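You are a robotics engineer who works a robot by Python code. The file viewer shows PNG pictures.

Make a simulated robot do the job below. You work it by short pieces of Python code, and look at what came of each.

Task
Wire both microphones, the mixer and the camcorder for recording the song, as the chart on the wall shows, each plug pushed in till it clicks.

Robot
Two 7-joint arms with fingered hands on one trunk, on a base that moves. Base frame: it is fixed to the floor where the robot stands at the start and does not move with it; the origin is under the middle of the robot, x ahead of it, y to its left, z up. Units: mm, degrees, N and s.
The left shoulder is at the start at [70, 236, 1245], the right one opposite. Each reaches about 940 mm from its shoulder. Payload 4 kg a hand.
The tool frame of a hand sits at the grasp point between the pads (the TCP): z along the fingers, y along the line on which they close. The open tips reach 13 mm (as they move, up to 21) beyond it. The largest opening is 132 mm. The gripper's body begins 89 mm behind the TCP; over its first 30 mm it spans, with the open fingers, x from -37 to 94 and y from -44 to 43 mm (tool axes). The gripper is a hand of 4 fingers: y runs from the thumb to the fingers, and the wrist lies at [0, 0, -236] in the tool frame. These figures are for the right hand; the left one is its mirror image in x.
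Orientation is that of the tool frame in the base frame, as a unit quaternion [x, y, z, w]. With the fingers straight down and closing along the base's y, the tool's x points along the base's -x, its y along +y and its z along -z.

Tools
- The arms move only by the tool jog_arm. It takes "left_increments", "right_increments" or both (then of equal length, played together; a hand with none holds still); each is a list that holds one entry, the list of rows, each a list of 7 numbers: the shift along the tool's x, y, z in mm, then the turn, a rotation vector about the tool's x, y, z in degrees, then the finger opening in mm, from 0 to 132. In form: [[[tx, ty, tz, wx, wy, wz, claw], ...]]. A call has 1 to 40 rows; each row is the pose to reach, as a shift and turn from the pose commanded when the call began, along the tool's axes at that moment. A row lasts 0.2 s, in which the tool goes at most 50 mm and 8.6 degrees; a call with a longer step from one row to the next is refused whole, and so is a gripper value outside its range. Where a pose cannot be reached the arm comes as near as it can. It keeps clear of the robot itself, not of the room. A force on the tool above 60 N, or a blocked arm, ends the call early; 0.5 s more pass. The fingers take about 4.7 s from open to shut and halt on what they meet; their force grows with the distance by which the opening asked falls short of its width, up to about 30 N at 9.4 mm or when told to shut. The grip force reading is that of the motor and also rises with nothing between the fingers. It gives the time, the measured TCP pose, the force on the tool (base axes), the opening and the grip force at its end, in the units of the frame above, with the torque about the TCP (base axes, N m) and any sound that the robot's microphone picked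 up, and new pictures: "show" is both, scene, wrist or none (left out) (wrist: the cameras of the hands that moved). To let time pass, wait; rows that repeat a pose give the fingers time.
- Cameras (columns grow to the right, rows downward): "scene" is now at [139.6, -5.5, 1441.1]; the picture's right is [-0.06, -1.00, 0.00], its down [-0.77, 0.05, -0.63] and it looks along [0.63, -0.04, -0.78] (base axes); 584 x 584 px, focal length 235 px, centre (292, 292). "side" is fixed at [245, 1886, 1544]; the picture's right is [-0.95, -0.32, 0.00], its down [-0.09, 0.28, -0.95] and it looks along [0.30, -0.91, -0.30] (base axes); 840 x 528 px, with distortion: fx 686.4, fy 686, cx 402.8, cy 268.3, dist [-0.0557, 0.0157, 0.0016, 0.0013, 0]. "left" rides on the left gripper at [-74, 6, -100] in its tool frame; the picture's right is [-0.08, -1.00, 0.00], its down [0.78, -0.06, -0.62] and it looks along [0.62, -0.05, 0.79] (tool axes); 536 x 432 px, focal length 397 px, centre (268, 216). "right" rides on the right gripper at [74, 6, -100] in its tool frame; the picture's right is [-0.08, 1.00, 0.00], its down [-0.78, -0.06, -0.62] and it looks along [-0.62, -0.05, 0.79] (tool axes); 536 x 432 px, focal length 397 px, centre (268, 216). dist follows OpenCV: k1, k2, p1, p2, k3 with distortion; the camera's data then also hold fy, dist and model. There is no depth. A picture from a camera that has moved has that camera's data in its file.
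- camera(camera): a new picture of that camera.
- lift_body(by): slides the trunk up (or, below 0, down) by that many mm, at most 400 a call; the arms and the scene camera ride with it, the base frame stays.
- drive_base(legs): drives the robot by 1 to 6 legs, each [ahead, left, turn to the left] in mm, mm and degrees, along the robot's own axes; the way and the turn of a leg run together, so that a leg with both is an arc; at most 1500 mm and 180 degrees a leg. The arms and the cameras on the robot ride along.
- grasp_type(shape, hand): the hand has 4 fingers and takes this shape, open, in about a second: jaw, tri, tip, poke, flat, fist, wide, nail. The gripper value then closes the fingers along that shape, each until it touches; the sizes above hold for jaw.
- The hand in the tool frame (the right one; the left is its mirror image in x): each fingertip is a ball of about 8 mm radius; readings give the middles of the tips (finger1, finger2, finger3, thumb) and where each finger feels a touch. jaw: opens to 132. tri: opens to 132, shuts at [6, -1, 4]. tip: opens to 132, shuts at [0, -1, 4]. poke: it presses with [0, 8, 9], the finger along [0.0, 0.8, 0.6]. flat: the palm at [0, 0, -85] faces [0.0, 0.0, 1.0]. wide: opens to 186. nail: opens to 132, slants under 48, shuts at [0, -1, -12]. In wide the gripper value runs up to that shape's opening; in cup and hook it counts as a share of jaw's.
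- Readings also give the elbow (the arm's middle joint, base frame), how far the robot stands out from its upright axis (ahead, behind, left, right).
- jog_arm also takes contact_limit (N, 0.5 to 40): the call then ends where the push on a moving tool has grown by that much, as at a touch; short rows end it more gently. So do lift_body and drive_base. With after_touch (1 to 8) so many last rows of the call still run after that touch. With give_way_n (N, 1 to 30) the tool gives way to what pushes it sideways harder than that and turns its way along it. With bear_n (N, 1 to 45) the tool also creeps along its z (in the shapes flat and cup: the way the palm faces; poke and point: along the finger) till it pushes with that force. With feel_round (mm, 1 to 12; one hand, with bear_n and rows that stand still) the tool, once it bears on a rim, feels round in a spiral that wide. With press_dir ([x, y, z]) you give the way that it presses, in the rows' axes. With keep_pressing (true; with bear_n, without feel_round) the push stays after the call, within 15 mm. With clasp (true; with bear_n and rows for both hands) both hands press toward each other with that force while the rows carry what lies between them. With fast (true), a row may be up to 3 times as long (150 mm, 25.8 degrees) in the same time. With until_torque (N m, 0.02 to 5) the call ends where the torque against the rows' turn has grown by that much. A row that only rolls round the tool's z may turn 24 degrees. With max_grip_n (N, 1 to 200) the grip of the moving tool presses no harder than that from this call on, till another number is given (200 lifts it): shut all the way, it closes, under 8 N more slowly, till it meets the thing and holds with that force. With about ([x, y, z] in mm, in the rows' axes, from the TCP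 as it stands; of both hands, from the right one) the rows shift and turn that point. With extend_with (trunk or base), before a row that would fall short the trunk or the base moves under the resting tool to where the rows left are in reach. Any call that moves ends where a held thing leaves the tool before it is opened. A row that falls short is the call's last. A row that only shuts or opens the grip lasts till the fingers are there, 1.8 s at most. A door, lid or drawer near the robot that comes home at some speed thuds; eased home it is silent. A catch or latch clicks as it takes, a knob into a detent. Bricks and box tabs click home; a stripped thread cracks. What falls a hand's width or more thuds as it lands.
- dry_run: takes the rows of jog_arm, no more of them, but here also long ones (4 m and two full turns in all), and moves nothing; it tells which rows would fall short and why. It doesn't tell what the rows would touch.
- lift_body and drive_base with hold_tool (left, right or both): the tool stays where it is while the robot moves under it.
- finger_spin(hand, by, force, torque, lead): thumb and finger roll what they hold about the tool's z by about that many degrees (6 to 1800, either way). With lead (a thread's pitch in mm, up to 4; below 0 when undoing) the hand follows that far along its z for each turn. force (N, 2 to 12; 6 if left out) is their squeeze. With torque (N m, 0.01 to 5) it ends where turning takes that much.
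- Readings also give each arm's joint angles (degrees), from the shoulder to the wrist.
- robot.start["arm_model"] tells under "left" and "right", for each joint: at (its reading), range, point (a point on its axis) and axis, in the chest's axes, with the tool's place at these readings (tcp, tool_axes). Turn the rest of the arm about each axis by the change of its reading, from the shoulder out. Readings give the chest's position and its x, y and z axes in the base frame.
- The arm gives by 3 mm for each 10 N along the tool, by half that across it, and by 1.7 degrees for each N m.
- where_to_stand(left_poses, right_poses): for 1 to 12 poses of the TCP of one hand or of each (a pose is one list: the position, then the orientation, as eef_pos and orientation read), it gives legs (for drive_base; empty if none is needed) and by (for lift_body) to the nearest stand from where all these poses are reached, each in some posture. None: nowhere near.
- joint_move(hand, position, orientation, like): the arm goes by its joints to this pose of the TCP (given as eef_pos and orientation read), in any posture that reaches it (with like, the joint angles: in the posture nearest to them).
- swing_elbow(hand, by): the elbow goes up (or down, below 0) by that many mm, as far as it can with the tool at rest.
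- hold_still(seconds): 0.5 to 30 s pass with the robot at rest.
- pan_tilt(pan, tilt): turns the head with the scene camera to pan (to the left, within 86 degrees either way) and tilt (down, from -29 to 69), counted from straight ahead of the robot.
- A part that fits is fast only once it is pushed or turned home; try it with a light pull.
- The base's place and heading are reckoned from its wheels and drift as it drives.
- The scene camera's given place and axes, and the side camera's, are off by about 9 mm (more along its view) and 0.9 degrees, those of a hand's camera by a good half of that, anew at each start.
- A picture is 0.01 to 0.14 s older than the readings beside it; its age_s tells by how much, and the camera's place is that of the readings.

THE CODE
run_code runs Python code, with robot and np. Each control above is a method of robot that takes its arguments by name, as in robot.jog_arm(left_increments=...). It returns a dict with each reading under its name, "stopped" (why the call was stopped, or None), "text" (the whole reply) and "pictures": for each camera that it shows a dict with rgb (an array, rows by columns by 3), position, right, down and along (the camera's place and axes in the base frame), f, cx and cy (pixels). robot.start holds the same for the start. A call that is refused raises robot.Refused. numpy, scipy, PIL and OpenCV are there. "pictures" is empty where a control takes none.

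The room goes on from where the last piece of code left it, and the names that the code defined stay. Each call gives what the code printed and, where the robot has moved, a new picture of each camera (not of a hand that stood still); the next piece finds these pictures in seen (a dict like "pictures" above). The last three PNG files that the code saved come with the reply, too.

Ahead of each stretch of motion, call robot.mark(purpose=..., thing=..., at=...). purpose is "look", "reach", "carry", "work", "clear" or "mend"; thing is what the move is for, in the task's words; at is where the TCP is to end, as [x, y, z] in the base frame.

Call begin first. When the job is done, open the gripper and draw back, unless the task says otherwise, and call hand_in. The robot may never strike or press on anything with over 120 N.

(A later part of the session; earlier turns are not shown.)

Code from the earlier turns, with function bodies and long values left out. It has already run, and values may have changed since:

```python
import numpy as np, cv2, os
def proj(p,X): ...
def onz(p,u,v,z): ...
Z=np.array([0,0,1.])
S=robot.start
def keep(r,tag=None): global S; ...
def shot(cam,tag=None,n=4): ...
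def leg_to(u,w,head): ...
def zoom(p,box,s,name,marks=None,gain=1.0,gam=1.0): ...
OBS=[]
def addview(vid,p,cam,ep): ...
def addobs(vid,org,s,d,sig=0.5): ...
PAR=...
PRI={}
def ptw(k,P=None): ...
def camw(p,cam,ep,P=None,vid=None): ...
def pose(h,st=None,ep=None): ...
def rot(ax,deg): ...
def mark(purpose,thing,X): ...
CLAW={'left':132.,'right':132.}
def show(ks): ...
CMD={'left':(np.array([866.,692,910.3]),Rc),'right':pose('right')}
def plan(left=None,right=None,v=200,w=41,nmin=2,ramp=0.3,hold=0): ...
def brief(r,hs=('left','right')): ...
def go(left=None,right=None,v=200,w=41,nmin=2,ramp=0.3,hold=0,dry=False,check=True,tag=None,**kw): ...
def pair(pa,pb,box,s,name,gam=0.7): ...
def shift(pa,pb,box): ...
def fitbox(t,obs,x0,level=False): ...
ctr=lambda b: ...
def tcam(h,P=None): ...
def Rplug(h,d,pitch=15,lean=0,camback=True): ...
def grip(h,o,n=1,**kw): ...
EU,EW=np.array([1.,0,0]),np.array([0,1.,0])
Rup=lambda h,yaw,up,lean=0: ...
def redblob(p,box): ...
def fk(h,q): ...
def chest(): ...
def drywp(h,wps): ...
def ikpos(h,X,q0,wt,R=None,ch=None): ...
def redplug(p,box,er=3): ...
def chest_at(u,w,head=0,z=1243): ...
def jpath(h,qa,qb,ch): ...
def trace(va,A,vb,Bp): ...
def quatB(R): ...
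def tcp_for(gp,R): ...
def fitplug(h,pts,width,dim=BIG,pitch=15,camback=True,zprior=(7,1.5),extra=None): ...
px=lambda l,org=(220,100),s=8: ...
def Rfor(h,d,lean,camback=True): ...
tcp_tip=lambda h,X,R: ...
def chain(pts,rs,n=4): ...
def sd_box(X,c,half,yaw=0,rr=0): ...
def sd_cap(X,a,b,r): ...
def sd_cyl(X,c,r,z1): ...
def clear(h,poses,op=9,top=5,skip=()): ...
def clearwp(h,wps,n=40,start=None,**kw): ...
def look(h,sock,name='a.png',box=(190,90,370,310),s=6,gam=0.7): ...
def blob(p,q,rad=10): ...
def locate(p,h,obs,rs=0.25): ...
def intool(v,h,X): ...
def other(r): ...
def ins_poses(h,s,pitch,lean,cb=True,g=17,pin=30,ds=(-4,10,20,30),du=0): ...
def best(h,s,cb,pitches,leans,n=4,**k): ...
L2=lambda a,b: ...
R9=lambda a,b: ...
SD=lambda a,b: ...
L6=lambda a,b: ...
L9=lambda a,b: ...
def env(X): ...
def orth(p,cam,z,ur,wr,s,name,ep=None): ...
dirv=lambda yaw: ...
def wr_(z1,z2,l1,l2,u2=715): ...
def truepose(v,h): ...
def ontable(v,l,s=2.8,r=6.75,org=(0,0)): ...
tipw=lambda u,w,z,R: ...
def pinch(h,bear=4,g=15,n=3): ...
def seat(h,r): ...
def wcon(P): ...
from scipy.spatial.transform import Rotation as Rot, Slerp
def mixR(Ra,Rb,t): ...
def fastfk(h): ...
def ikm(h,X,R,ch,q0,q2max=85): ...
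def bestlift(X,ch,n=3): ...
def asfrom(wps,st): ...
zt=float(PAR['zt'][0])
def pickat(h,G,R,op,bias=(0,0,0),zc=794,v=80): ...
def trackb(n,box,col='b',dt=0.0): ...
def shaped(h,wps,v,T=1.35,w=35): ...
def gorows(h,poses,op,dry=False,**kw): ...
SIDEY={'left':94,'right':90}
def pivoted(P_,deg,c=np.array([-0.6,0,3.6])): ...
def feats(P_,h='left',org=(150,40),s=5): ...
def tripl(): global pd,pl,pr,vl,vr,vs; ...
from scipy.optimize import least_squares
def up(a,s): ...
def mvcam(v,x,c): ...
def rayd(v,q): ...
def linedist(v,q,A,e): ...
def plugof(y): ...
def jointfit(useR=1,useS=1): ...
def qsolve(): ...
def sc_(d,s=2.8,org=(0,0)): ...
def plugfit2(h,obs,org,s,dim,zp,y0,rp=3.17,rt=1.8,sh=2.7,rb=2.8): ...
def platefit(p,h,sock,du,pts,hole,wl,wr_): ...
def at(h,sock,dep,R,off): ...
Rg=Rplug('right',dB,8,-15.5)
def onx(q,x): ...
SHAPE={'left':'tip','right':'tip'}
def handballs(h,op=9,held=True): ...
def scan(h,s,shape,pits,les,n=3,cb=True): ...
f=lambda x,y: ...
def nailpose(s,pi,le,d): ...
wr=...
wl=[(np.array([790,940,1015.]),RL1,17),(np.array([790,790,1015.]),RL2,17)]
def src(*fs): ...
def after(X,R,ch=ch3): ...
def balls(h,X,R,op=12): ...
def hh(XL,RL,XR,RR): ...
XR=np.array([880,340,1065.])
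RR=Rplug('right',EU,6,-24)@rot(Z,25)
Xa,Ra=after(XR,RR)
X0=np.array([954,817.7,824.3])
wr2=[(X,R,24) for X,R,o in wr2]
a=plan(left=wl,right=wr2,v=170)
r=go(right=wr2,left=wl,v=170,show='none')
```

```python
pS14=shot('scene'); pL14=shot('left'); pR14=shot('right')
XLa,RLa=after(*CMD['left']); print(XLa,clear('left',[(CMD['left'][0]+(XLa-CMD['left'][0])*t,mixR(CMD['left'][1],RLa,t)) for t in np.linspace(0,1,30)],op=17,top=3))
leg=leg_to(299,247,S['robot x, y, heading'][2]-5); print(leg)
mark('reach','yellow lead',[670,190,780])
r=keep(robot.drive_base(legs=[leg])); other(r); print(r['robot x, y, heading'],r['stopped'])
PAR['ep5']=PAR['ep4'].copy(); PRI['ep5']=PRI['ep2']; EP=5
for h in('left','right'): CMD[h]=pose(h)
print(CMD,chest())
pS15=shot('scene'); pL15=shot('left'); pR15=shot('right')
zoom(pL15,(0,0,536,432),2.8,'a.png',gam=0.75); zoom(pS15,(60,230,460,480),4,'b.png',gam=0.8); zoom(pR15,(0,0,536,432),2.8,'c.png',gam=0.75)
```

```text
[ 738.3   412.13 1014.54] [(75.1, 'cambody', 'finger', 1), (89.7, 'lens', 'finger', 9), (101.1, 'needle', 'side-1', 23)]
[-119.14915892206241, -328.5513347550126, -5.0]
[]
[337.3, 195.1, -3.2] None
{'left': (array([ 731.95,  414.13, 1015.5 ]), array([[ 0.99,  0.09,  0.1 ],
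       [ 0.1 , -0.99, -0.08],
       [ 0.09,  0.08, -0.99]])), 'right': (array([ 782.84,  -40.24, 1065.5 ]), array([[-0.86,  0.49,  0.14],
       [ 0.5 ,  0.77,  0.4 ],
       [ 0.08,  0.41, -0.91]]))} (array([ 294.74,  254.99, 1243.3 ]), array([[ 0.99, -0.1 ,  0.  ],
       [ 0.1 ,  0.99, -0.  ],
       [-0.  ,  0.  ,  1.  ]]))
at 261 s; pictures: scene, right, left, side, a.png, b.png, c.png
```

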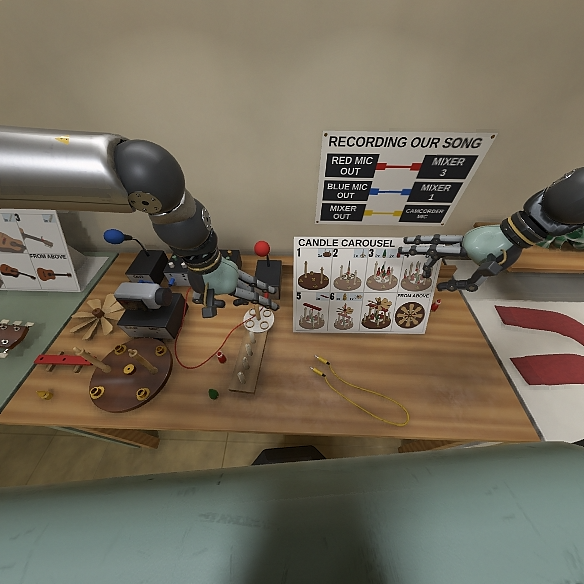

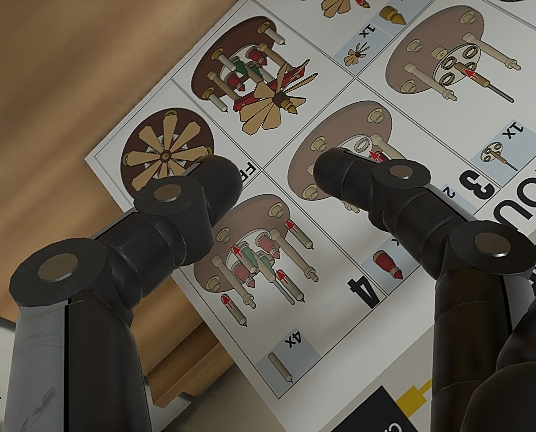

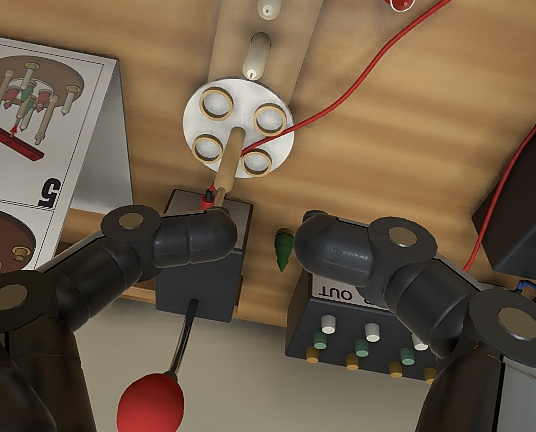

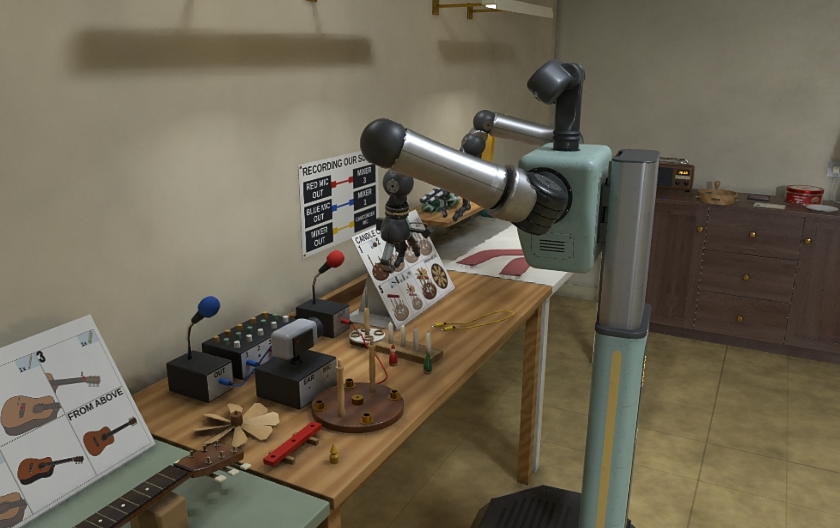

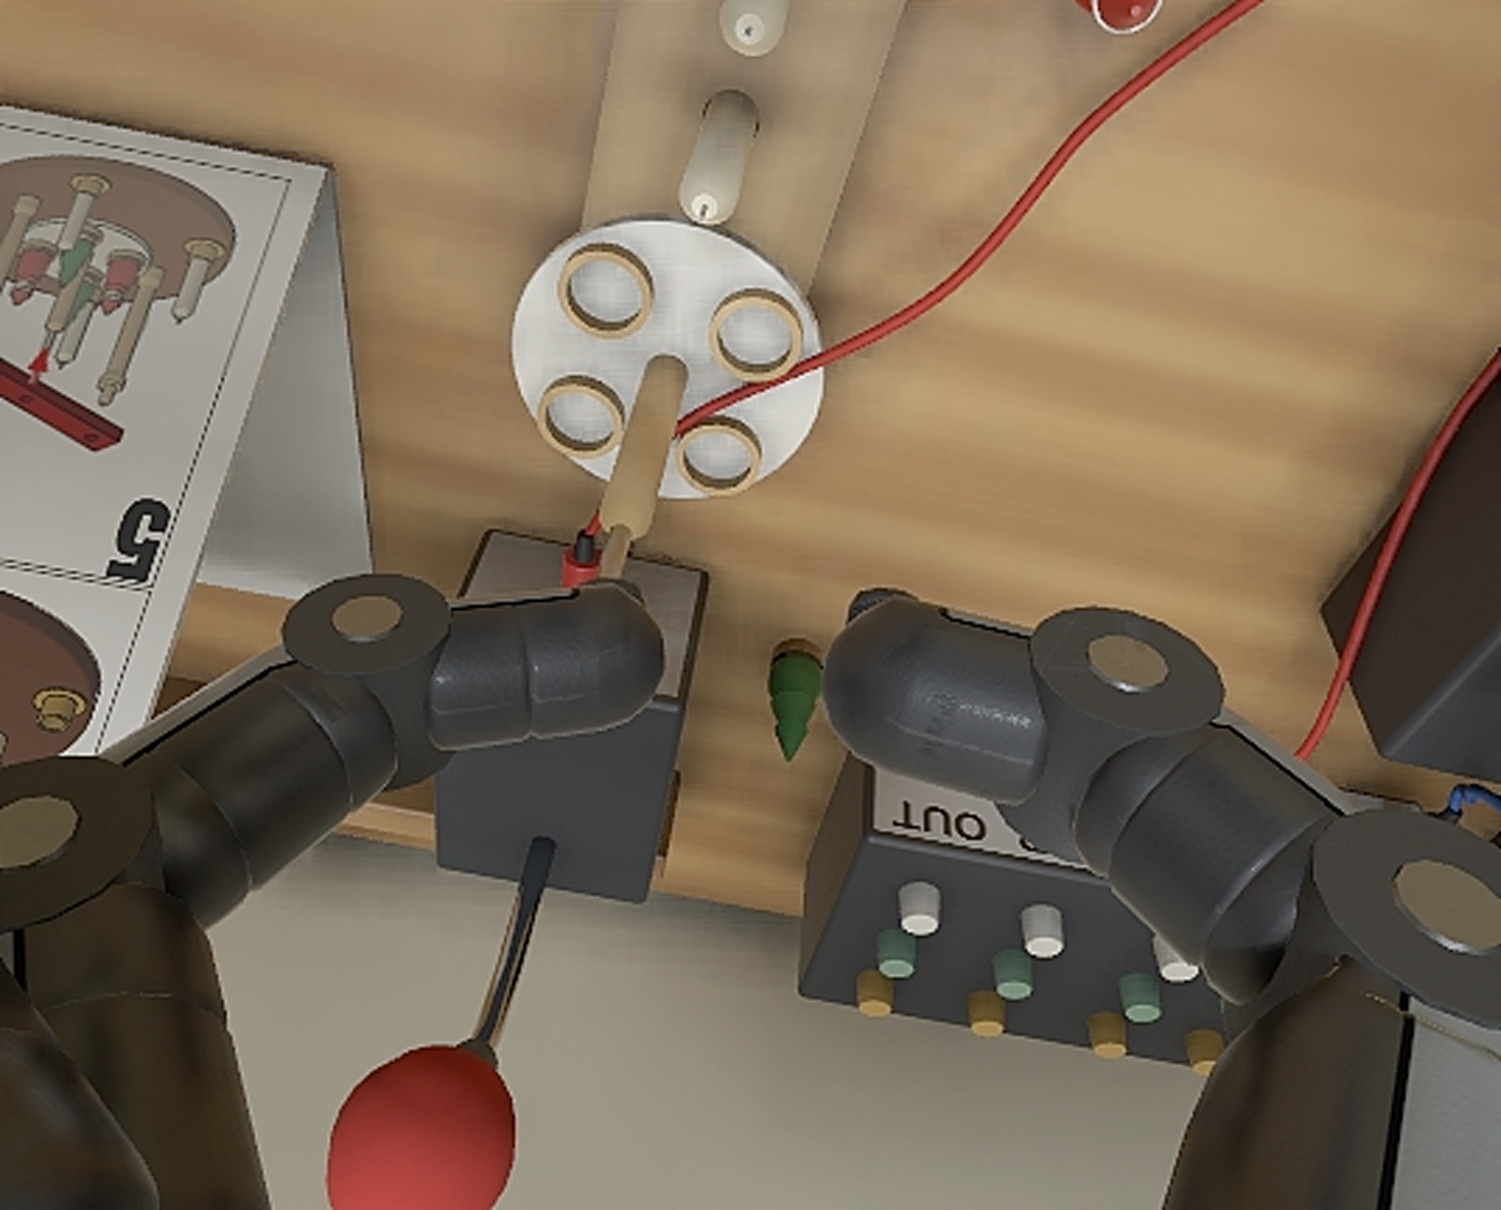

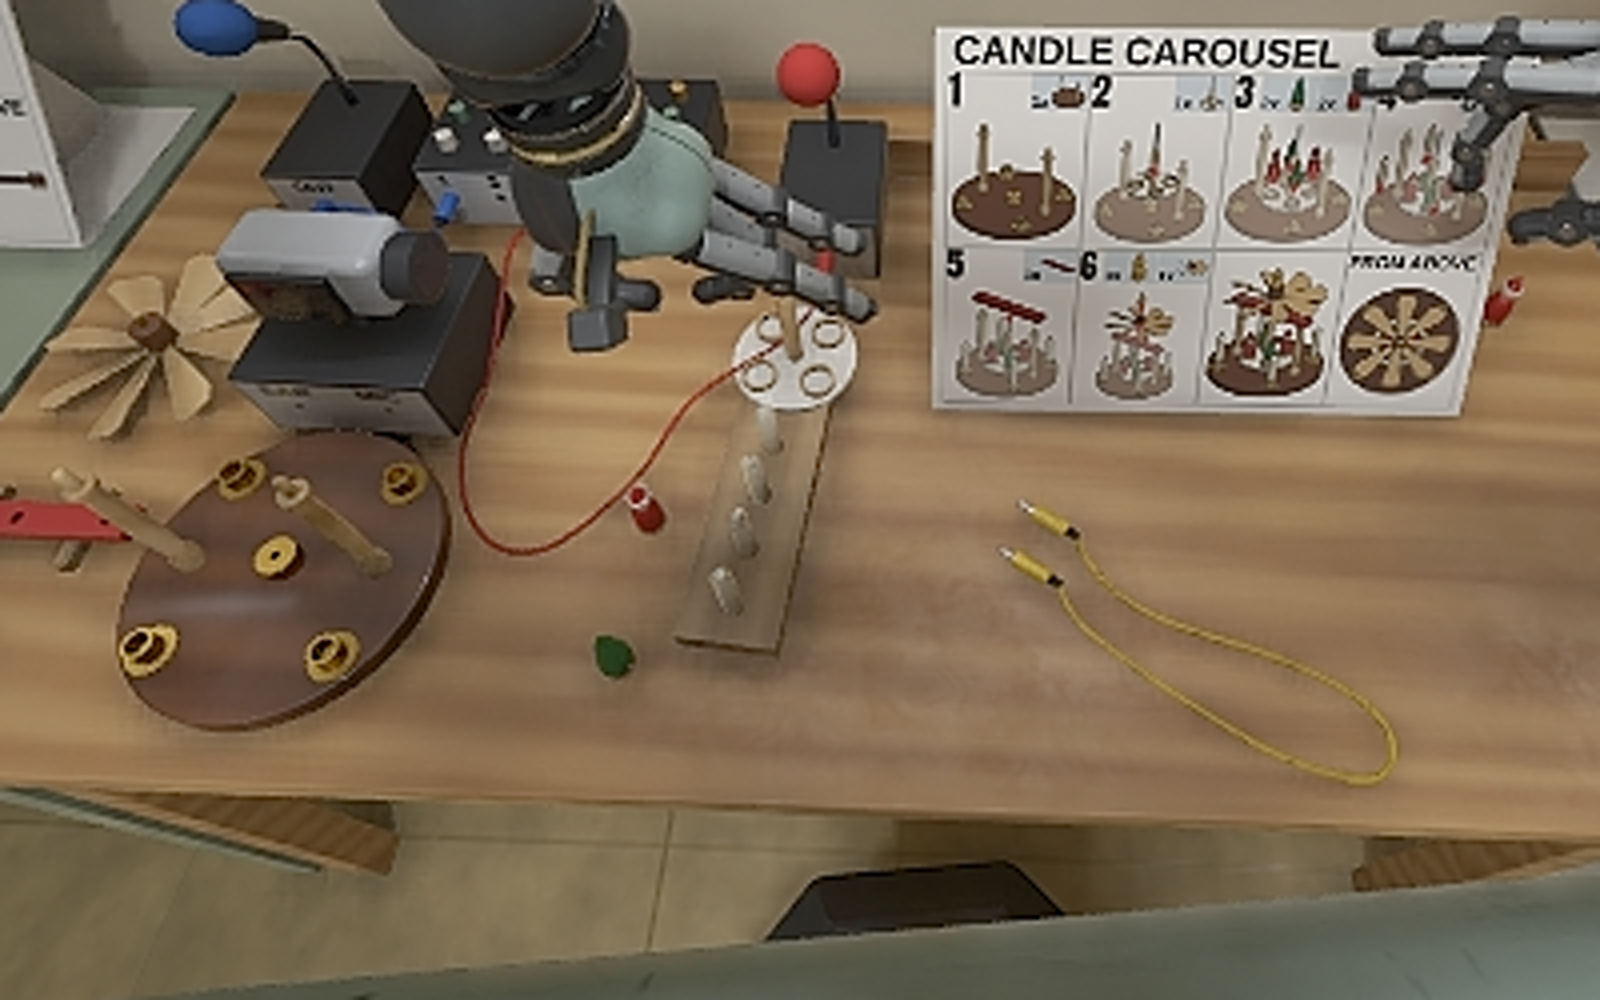

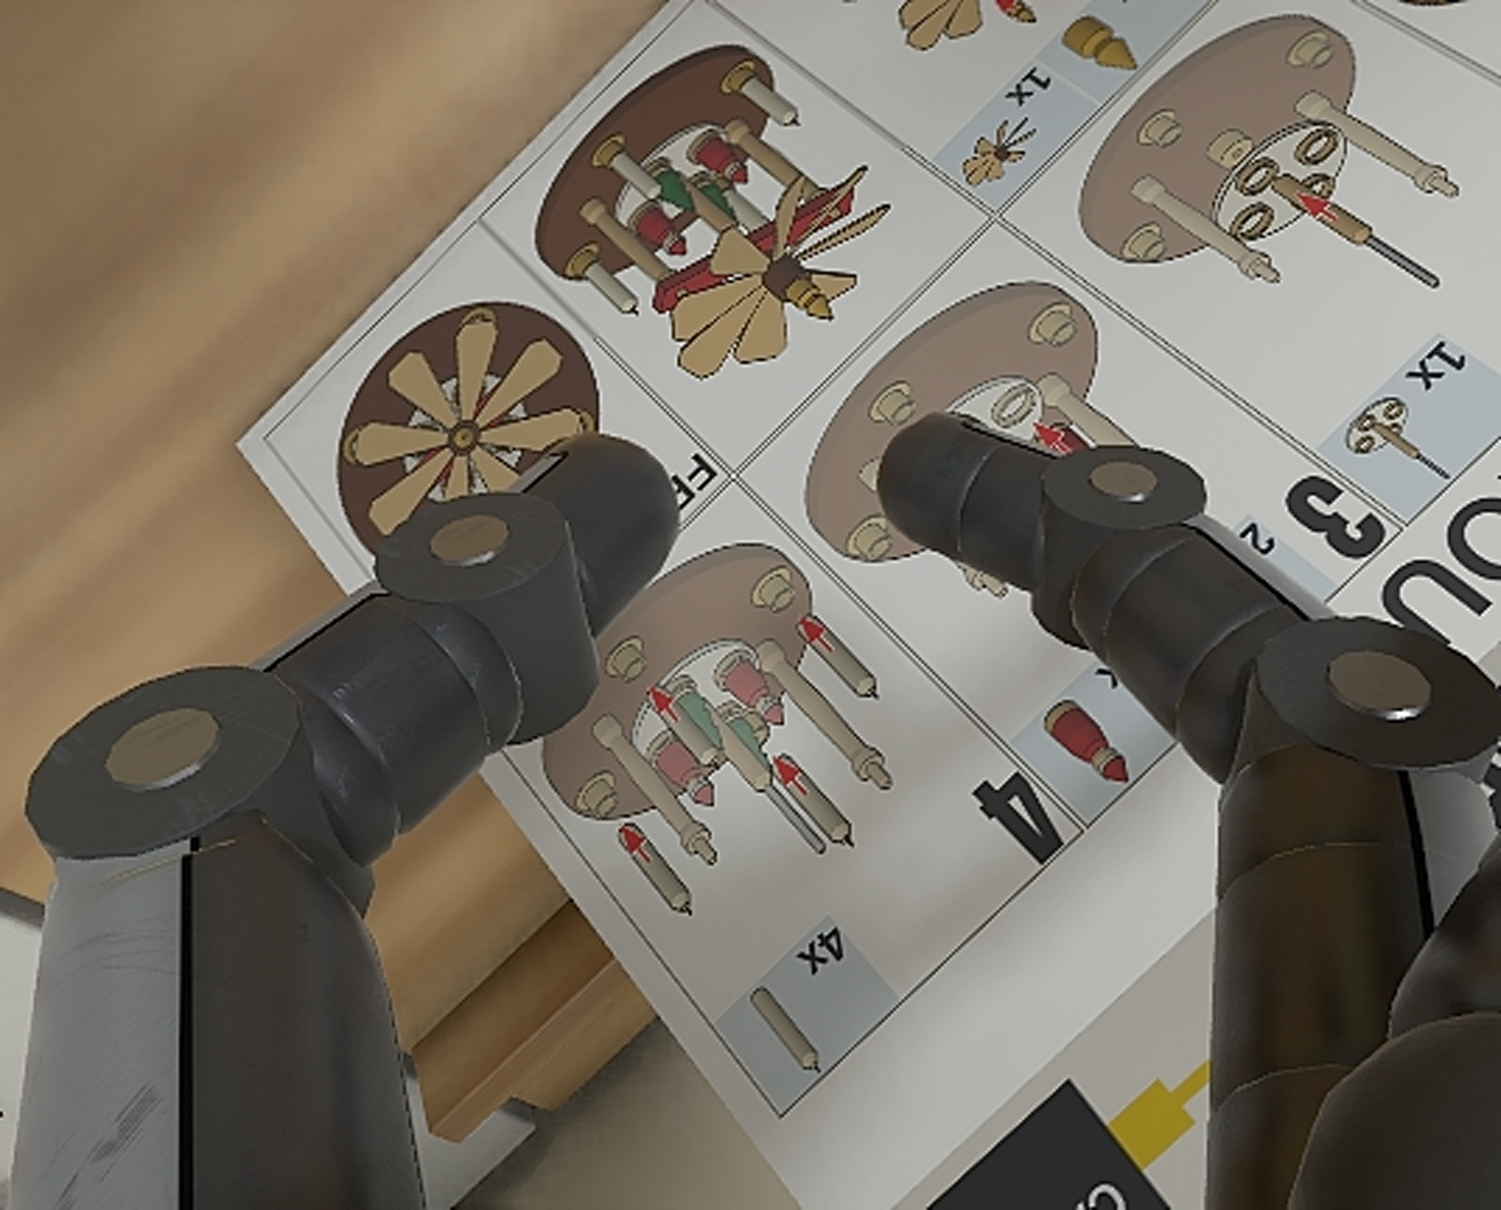

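```python
ks=sorted(set(o[1] for o in OBS))
vL=camw(pL15,'left',5); vS=camw(pS15,'scene',5)
for k in ks:
    X=ptw(k); a=proj(vL,X)*2.8; b=(proj(vS,X)-[60,230])*4
    print(k,a.round() if (X-vL['position'])@vL['along']>0 and 0<a[0]<1500 and 0<a[1]<1210 else '-',b.round() if 0<b[0]<1600 and 0<b[1]<1000 else '-',end=' | ')
```

```text
b1.mid - [1419.  541.] | b2.mid - [1364.  514.] | blueball - [227.  23.] | bm.BLb - [365. 130.] | bm.BLt - [331.  76.] | bm.BRt [1404. 1099.] [422.  78.] | bm.FLb - [308. 225.] | bm.FLt - [266. 171.] | bm.FRb - [401. 228.] | bm.FRt - [366. 174.] | bm.s - [334. 199.] | candle1 - [728. 568.] | candle2 - [742. 509.] | candle3 [733.  44.] [756. 454.] | candle4 [690. 223.] [769. 403.] | cc.BLb - [404. 264.] | cc.BLt - [368. 211.] | cc.BRb [1197.  665.] [565. 272.] | cc.BRt [1238.  811.] [539. 219.] | cc.FLb - [339. 386.] | cc.FLt - [293. 337.] | cc.FRb [1388.  396.] [516. 396.] | cc.FRt [1473.  537.] [484. 347.] | cc.sEAR - [364. 364.] | cc.sMIC - [452. 369.] | cc2.BLt - [316. 240.] | cc2.FLb - [285. 422.] | cc2.FLt - [234. 374.] | cc2.FRb - [468. 431.] | cc2.FRt - [431. 383.] | cc2.sEAR - [309. 400.] | cc2.sMIC - [399. 404.] | corner - - | hole1 - - | hole2 - [ 25. 510.] | hole3 - [116. 514.] | hub - [283. 549.] | ko1 [1298. 1092.] [477.  79.] | ko2 [1196. 1073.] [526.  80.] | ko3 [1098. 1054.] [573.  82.] | ko4 [ 976. 1033.] [632.  83.] | ko5 [ 864. 1012.] [685.  84.] | kw2 [1279.  997.] [500. 133.] | kw3 [1171.  978.] [550. 134.] | kw4 [1033.  952.] [613. 135.] | kw5 [910. 929.] [669. 137.] | mx.BLt [1308. 1094.] [467.  71.] | mx.BRt [ 789. 1000.] [723.  77.] | mx.FLb [1415.  809.] [449. 220.] | mx.FLt [1477.  958.] [417. 166.] | mx.FRb [861. 701.] [712. 227.] | mx.FRt [856. 840.] [698. 173.] | mx.s1 [1389.  872.] [460. 193.] | mx.s2 [1285.  852.]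 [509. 195.] | mx.s3 [1179.  832.] [558. 196.] | mx.sEAR [1048.  807.] [618. 197.] | mx.sOUT [928. 784.] [673. 199.] | needle [563. 701.] [778. 245.] | post1 - [ 72. 468.] | post2 - [288. 474.] | rA.boot - [1036.  723.] | rA.mid - [997. 718.] | rB.boot - [1041.  661.] | rB.mid - [1002.  656.] | rB.rear - [1026.  659.] | rB.tip - [946. 645.] | redball [ 407. 1155.] [816.  72.] | redfig [1120.   23.] [642. 484.] | rm.BLt [636. 908.] [796. 117.] | rm.BRt [429. 870.] [891. 119.] | rm.FLb [701. 574.] [788. 274.] | rm.FLt [674. 711.] [778. 221.] | rm.FRb [478. 531.] [886. 277.] | rm.FRt [420. 662.] [883. 224.] | rm.s [569. 619.] [834. 249.] | signBL [318. 173.] [937. 407.] | signTL - [942.  24.] | signTR - [1550.   33.] | tree1 - [604. 632.] | tree2 [778. 768.] [738. 198.] | ya.mid - [1062.  522.] | ya.tip - [1026.  503.] | yb.boot - [1070.  584.] | yb.mid - [1037.  567.] | yb.tip - [1001.  546.] | yb.tip2 - [1007.  548.] |
at 261 s; pictures: none, as the robot has not moved
```

```python
addview('left15',pL15,'left',5); addview('scene15',pS15,'scene',5)
addobs('left15',(0,0),2.8,{'candle3':(747,31,2),'candle4':(704,212,2),'ko3':(1109,1049),'ko4':(987,1027),'ko5':(875,1007),'kw4':(1044,945),'kw5':(920,922),'mx.BRt':(799,994,2),'mx.FRt':(867,833,2),'rm.BLt':(646,903,2),'rm.BRt':(439,865,2),'rm.FLb':(710,570,2),'rm.FRb':(488,529,2),'tree2':(789,762)})
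addobs('scene15',(60,230),4,{'blueball':(218,26,2),'redball':(809,75,2),'hub':(276,555),'signBL':(932,410),'signTL':(936,27),'cc2.sMIC':(392,409),'cc2.sEAR':(300,405),'cc2.FRb':(460,435),'cc2.FRt':(424,388),'cc2.FLt':(229,378),'rm.BLt':(789,120),'rm.BRt':(885,122),'rm.FRb':(880,278),'ko5':(678,87)})
qsolve(); show(['ep4','ep5','cc2','m:left'])
for h in('left','right'): CMD[h]=pose(h)
print(CMD['left'][0],chest()[0],ptw('cc2.sMIC'),ptw('mx.sOUT'))
vS=camw(pS15,'scene',5)
for l in([(1062,584),(1053,579),(1001,549)],[(1079,538),(1070,532),(1021,502)]): ontable(vS,l,4,5.65,(60,230))
cord=np.array([onz(vS,60+a/4,230+b/4,zt+2) for a,b in [(1062,584),(1065,605),(1085,632),(1130,667),(1200,712),(1270,752),(1330,774),(1365,779),(1388,769),(1394,745),(1378,713),(1340,686),(1280,660),(1200,634),(1140,610),(1103,582),(1085,555),(1079,538)]])
print(np.linalg.norm(np.diff(cord,axis=0),axis=1).sum(),cord[:,:2].round().tolist())
```

```text
left13 rms 0.16 []
left15 rms 0.33 []
scene15 rms 0.23 []

ep4 [-0.52, -5.23, -1.1] [1.47 1.41 0.14]
ep5 [2.99, -8.57, -1.29] [1.37 1.32 0.15]
cc2 [769.8, 712.79, -1.19] [1.54 1.34 0.2 ]
m:left [0.51, -4.35, -2.47, 0.17, 0.13, -0.44] [0.53 0.52 0.59 0.07 0.08 0.07]
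[ 734.9   411.07 1015.5 ] [ 297.14  253.43 1243.3 ] [769.07 677.6  820.05] [986.51 513.5  820.05]
[[664.38 175.33 787.86]
 [667.71 181.46 787.86]
 [688.21 217.69 787.86]] [ 6.98 41.63] yaw 60.6
[[698.23 161.05 787.86]
 [702.55 167.28 787.86]
 [724.56 202.2  787.86]] [ 7.58 41.28] yaw 57.4
505.23895067791955 [[666.0, 175.0], [651.0, 174.0], [633.0, 161.0], [612.0, 133.0], [585.0, 90.0], [563.0, 49.0], [552.0, 14.0], [550.0, -7.0], [556.0, -23.0], [570.0, -31.0], [588.0, -25.0], [604.0, -5.0], [619.0, 31.0], [635.0, 83.0], [649.0, 122.0], [668.0, 146.0], [687.0, 157.0], [700.0, 160.0]]
at 261 s; pictures: none, as the robot has not moved
```

```python
dY=dirv(60.6); G=np.array([667.7,181.5,zt+5.65])+9.5*dY
RY=Rplug('left',dY,5,2); XY=G-RY@np.array([0,1.5,-9.]); print(XY)
w_=[(np.array([700,290,975.]),Rplug('left',dirv(38),5,4),18),(XY+[0,0,95],RY,18),(XY+[0,0,38],RY,18)]
SIDEY['left']=101
print(clearwp('left',w_,op=18,top=4)); print(drywp('left',w_))
```

```text
[671.72 191.04 778.79]
[(37.7, 'table', 'thumb', 39), (47.2, 'sign', 'side-1', 39), (121.9, 'needle', 'finger', 0), (143.2, 'candle2', 'thumb', 14)]
['every row is in reach']
at 261 s; pictures: scene, side
```

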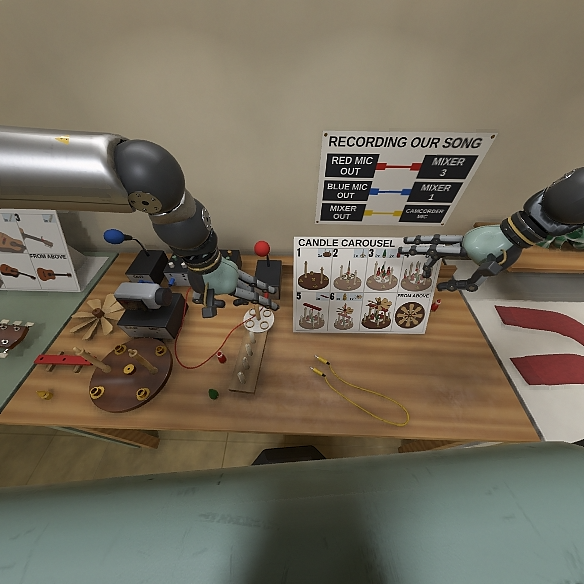

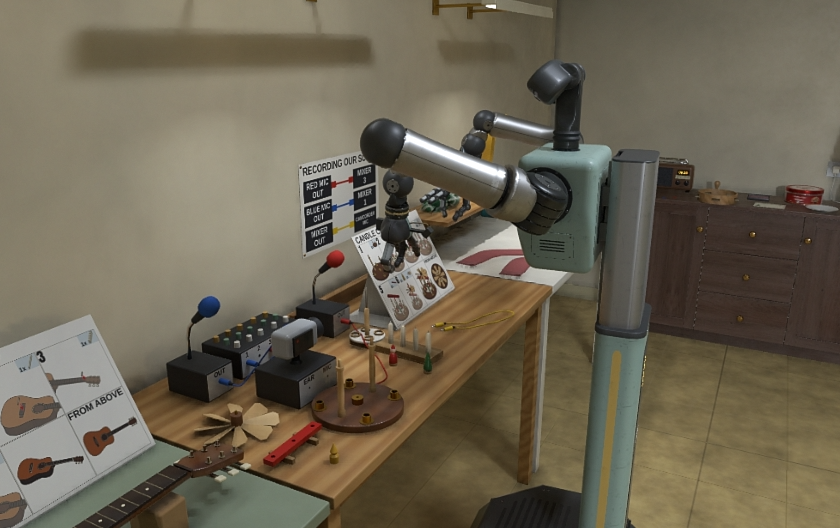

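```python
mark('reach','yellow lead',XY)
r=go(left=w_,v=200,show='none'); other(r); print(r['left_fingertips'])
pL16=shot('left'); zoom(pL16,(100,20,400,260),5,'a.png',gam=0.75)
```

```text
t 263.9 stopped: None {}
  left [672.01 192.48 817.7 ] cmd [671.72 191.04 816.79] F [-0.17  0.38  0.7 ] T [ 0.  0. 10.] open 17.4 grip 0.0 q [93.8, -12.2, -114.0, 98.7, -69.0, -3.5, 165.1]
[]
[[-22.6, 102.1, -12.7], [-0.5, 17.0, -11.1], [22.7, 98.6, -9.4], [0.2, -17.3, -13.0]]
at 264 s; pictures: scene, left, side, a.png
```

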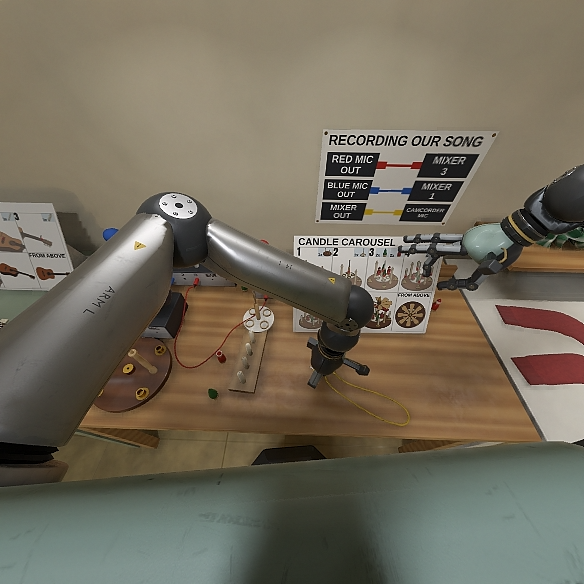

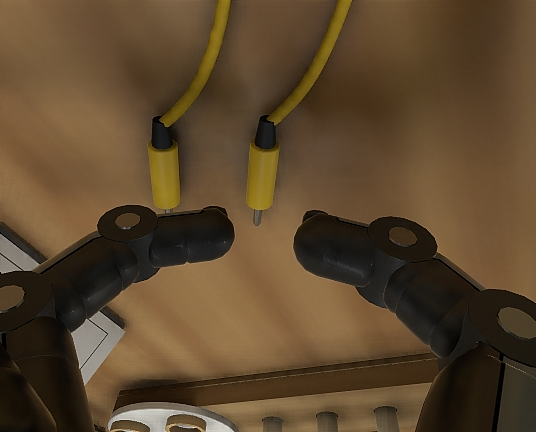

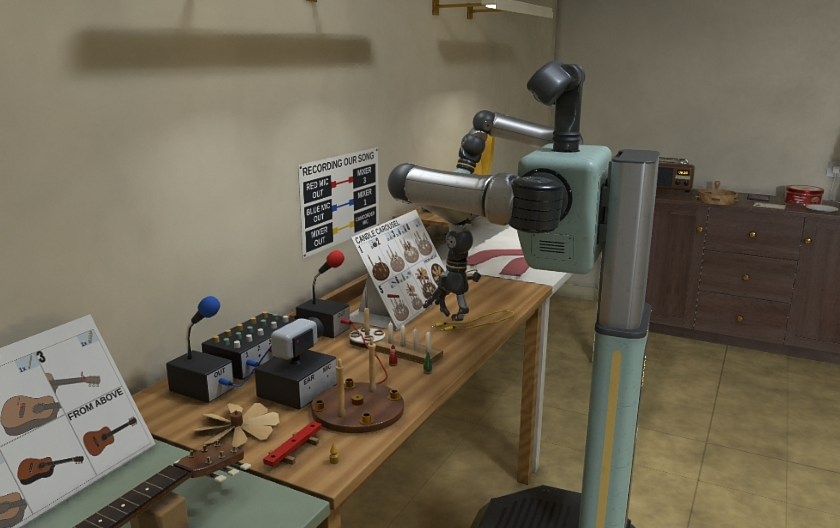

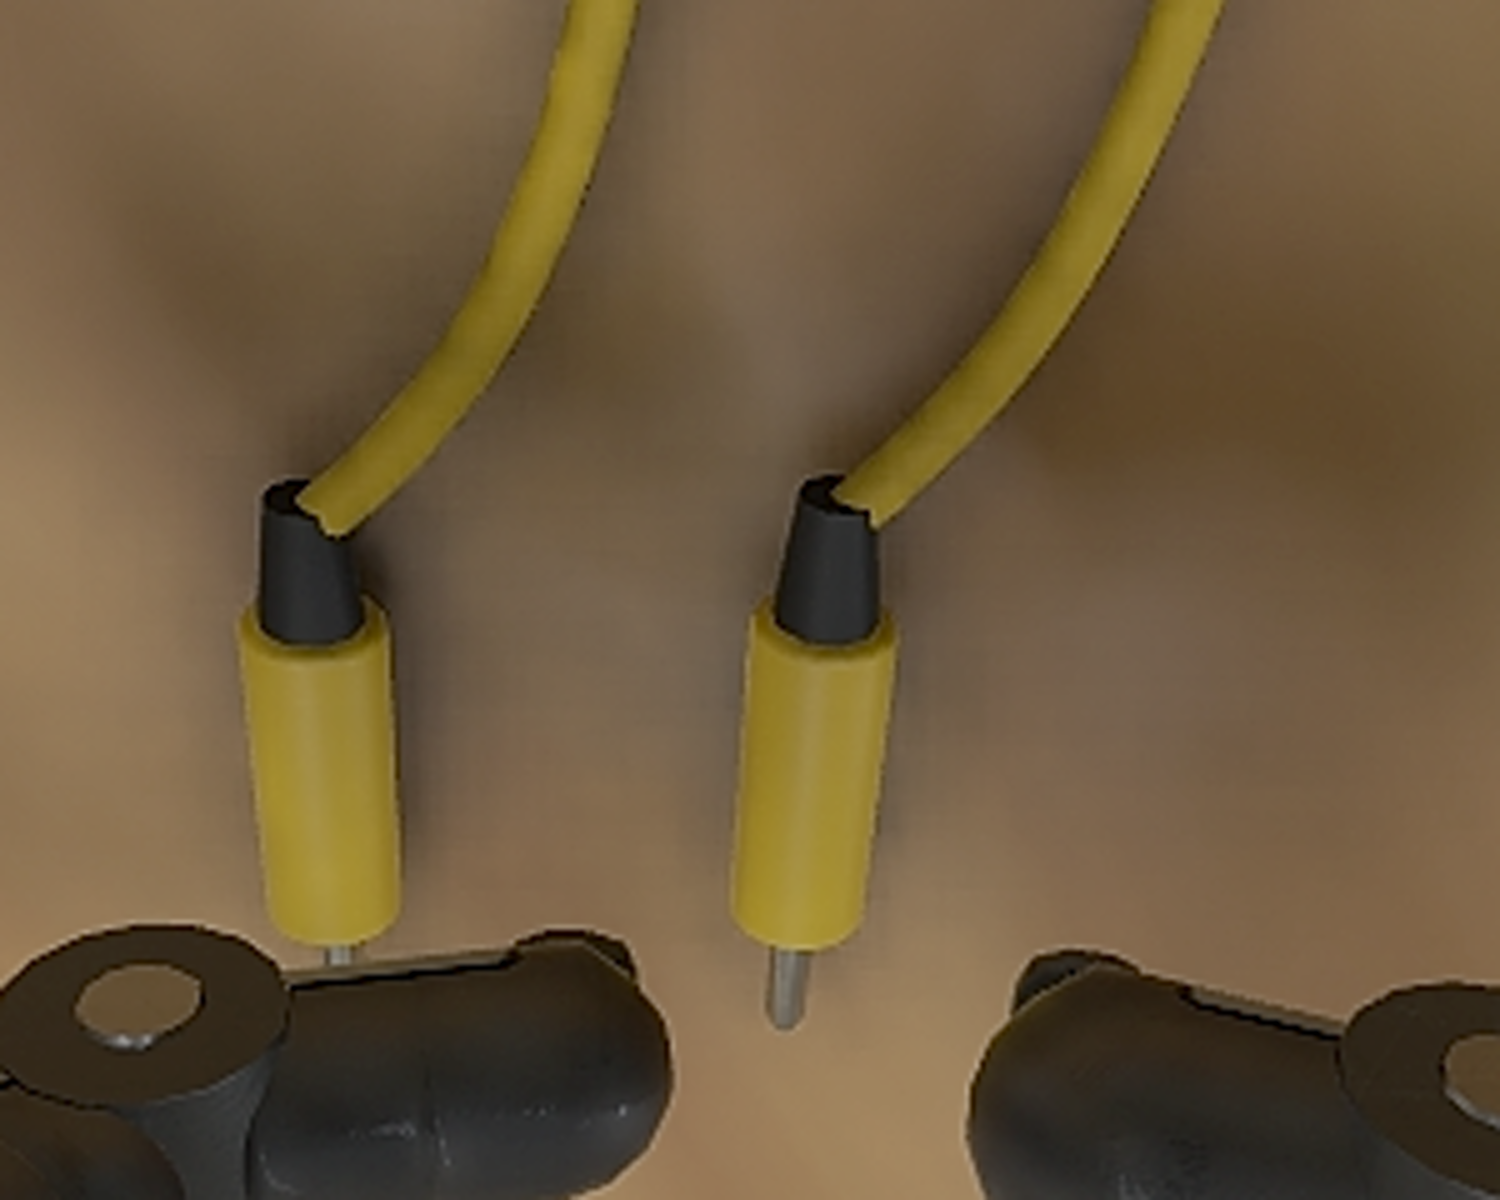

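```python
v=camw(pL16,'left',5); org=np.array([100,20.])
aa=np.linspace(0,6.283,90)
def wring(v,rear,d,t,r,org,s):
    e1=np.cross(d,Z); e1/=np.linalg.norm(e1); e2=np.cross(d,e1); return (proj(v,rear+t*d+r*(np.outer(np.cos(aa),e1)+np.outer(np.sin(aa),e2)))-org)*s
def wpred(v,rear,d,dim,org,s):
    rr=dim['dia']/2; B=wring(v,rear,d,dim['boot'],2.6,org,s); Rr=wring(v,rear,d,0.8,rr,org,s); F=wring(v,rear,d,dim['front'],rr,org,s); T=np.vstack([wring(v,rear,d,dim['tip'],1.0,org,s),wring(v,rear,d,dim['tip']-1.5,1.75,org,s)])
    return {'bootTop':B[:,1].min(),'rearL':Rr[:,0].min(),'rearR':Rr[:,0].max(),'rearY':Rr[:,1].mean(),'frontBot':F[:,1].max(),'frontL':F[:,0].min(),'frontR':F[:,0].max(),'tipBot':T[:,1].max(),'tipX':(T[:,0].min()+T[:,0].max())/2}
ob=[{'bootTop':475,'rearL':751,'rearR':898,'rearY':627,'frontBot':952,'frontL':731,'frontR':864,'tipBot':1031,'tipX':785},{'bootTop':478,'rearL':239,'rearR':390,'rearY':626,'frontBot':946,'frontL':268,'frontR':401}]
def res(x):
    dim=dict(boot=x[6],front=x[7],tip=x[8],dia=x[9]); o=[]
    for i in(0,1):
        p=wpred(v,np.array([x[3*i],x[3*i+1],zt+x[9]/2]),dirv(x[3*i+2]),dim,org,5); o+=[(p[k]-q)/5 for k,q in ob[i].items()]
    return o
o=least_squares(res,[668,181,60,702,167,57,-10,27,41,11.3]); print(o.x,o.fun.round(1))
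Xn,Rn=pose('left'); 
for i in(0,1): print(Rn.T@(np.array([o.x[3*i],o.x[3*i+1],zt+5.6])-Xn))
print(Rot.from_matrix(RY.T@Rn).as_rotvec(degrees=True))
c=tcam('left')
for t,rr in((S['left_fingertips'][1],8),(S['left_fingertips'][3],9)):
    q=(proj(c,t)-org)*5; print(q,5*397.1*rr/((np.array(t)-c['position'])@c['along']))
# knuckle disc centres
for q in((140,1003),): print([onx(c,*(org+np.array(q)/5),x_) for x_ in(-8,-10)])
```

```text
[669.86 181.97  60.18 704.13 167.54  58.59  -9.76  27.52  40.59  10.65] [ 0.1 -0.   0.1 -0.1 -0.1 -0.  -0.4  0.   0.3 -0.1  0.  -0.   0.1  0.  -0.1  0.1]
[-12.71   2.19  29.08]
[-8.58 39.11 30.78]
[-0.09 -0.16  0.02]
[ 544.97 1081.54] 135.69324052416164
[1122.   1150.08] 151.8416437810116
Traceback (most recent call last):
  File "code182", line 22, in <module>
    for q in((140,1003),): print([onx(c,*(org+np.array(q)/5),x_) for x_ in(-8,-10)])
                                  ~~~^^^^^^^^^^^^^^^^^^^^^^^^^^^
TypeError: onx() takes 2 positional arguments but 4 were given
at 264 s; pictures: none, as the robot has not moved
```

```python
SM2=dict(boot=-9.76,front=27.5,tip=40.6,dia=10.65)
dY=dirv(60.2); G=np.array([669.86,181.97,zt+5.4])+9.5*dY
bias=CMD['left'][0]-pose('left')[0]; bias[2]=0
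XY=G-RY@np.array([0,1.5,-9.])+0.7*bias; yv=RY[:,1]*[1,1,0]; print(XY)
r=go(left=[(XY+[0,0,18],RY,18),(XY+[0,0,7]-1*yv,RY,18)],v=70,show='none'); other(r)
if r['stopped'] is None:
    r=go(left=[(XY+[0,0,3]-7*yv,RY,18),(XY+[0,0,0]-8.5*yv,RY,18),(XY+[0,0,-5]-8.5*yv,RY,18)],v=12,ramp=0.1,contact_limit=3.5,show='none'); other(r); print(r['left_fingertips'])
pL17=shot('left'); zoom(pL17,(60,100,460,340),4,'a.png',gam=0.7)
```

```text
[673.72 190.47 778.54]
t 264.9 stopped: None {}
  left [673.95 191.77 784.1 ] cmd [672.85 190.96 785.54] F [-0.3   0.56  0.9 ] T [-20.  -4.   0.] open 17.4 grip 0.1 q [86.9, -12.2, -115.1, 93.8, -69.6, -8.4, 161.1]
[]
t 267.0 stopped: stopped in row 8 (left hand): the force on the tool changed by as much as was asked; the commanded pose now lies on the row's line, as far along as the tool got {'stopped in row 8 (left hand)': "the force on the tool changed by as much as was asked; the commanded pose now lies on the row's line, as far along as the tool got"}
  left [667.92 195.38 777.6 ] cmd [667.92 195.38 777.6 ] F [ 1.03  0.49 -0.9 ] T [18. 13. 10.] open 18.7 grip 0.1 q [86.0, -11.9, -115.7, 94.7, -69.3, -9.7, 161.6]
["stopped in row 8 (left hand): the force on the tool changed by as much as was asked; the commanded pose now lies on the row's line, as far along as the tool got"]
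[[-22.6, 102.1, -12.7], [-0.5, 17.0, -11.1], [22.7, 98.6, -9.4], [0.1, -19.4, -12.1]]
at 267 s; pictures: scene, left, side, a.png
```

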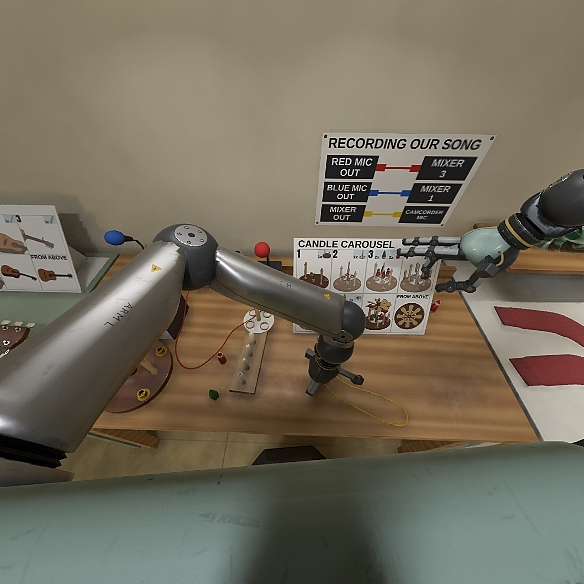

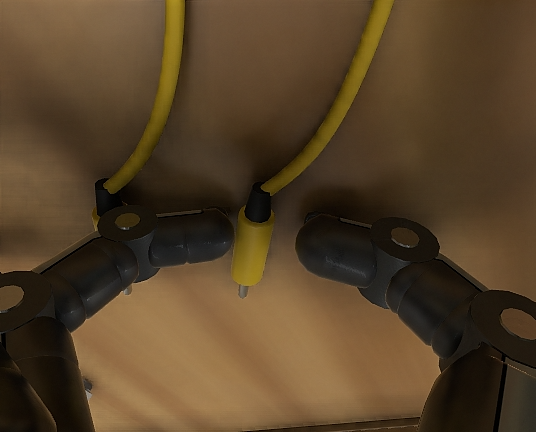

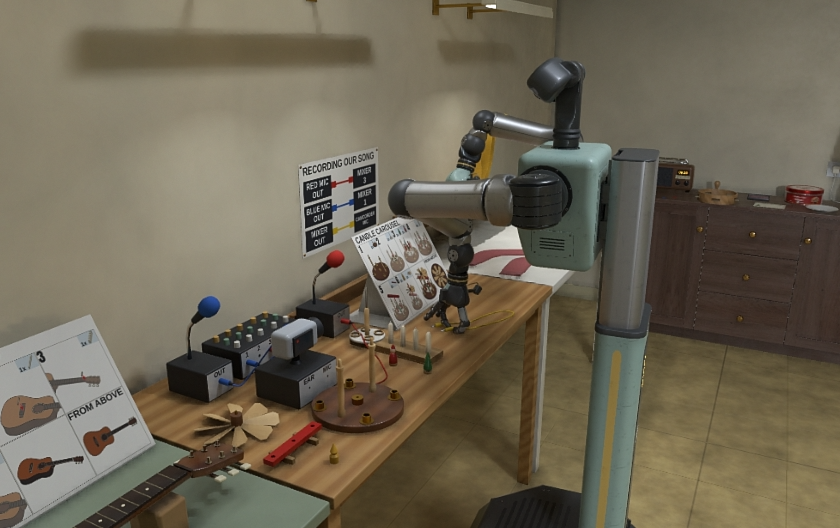

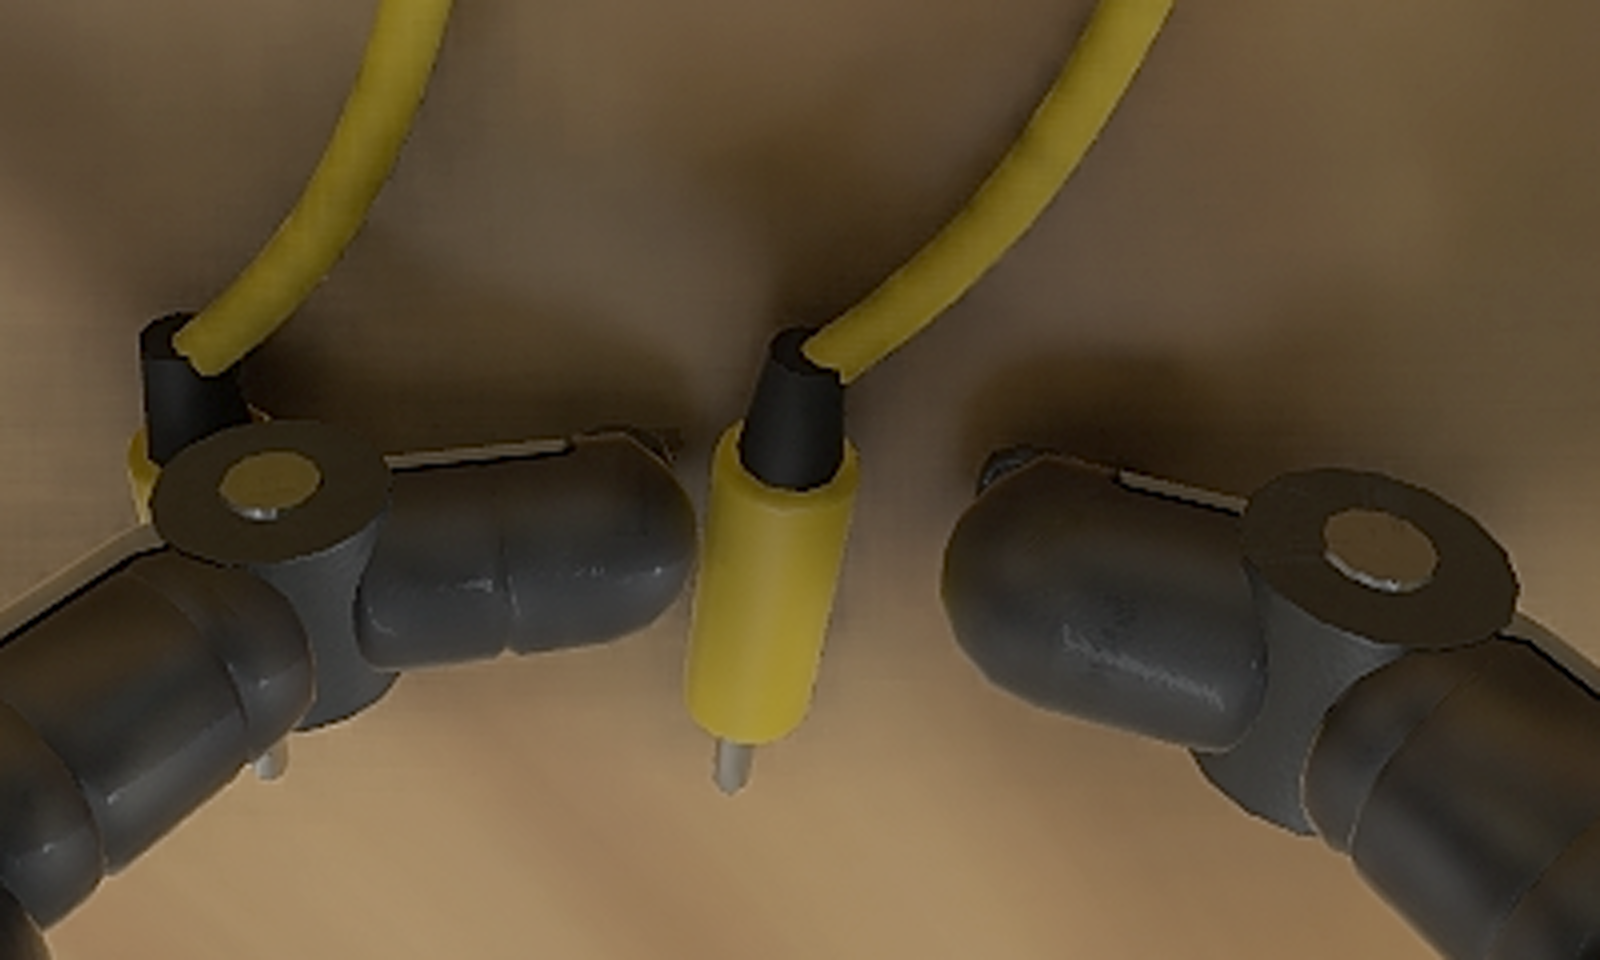

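```python
def sfit(obs,org,s,zp=(-9,2),y0=(9.5,0,-9,5,0,1)): return plugfit2('left',obs,np.array(org,float),s,SM2,zp,list(y0),rp=1.75,rt=1.0,sh=1.5,rb=2.6)
P_=sfit({'bootTop':327,'rearL':711,'rearR':859,'rearY':464,'frontBot':745,'frontL':687,'frontR':812,'tipBot':796,'tipX':731},(60,100),4)
r=pinch('left',3.5,15,n=2); other(r); print(r.get('left_touch'))
pL18=shot('left'); zoom(pL18,(190,150,340,320),7,'a.png',gam=0.7)
```

```text
plug [ 8.49  3.94 -8.21  5.02  3.17] res [-0.2  1.1 -0.3 -0.3  0.7 -2.1 -1.  -0.4  2.3  0.4]
t 268.9 stopped: None {'left_touch': [[-23.7, 95.8, -1.0], [0.2, 3.6, -11.0], [21.7, 91.3, 3.5], [0.4, -7.0, -10.7]]}
  left [667.45 195.11 775.8 ] cmd [667.45 195.11 775.8 ] F [-0.34  0.18  2.28] T [-132. -227.   10.] open 5.8 grip 15.1 q [85.9, -11.9, -115.8, 94.7, -69.2, -10.1, 161.7]
  tips [ -0.4   8.6 -12.6] [  0.5 -12.9 -14.1] apart 21.6 angles [18, 30]
[]
[[-23.7, 95.8, -1.0], [0.2, 3.6, -11.0], [21.7, 91.3, 3.5], [0.4, -7.0, -10.7]]
at 269 s; pictures: scene, left, side, a.png
```

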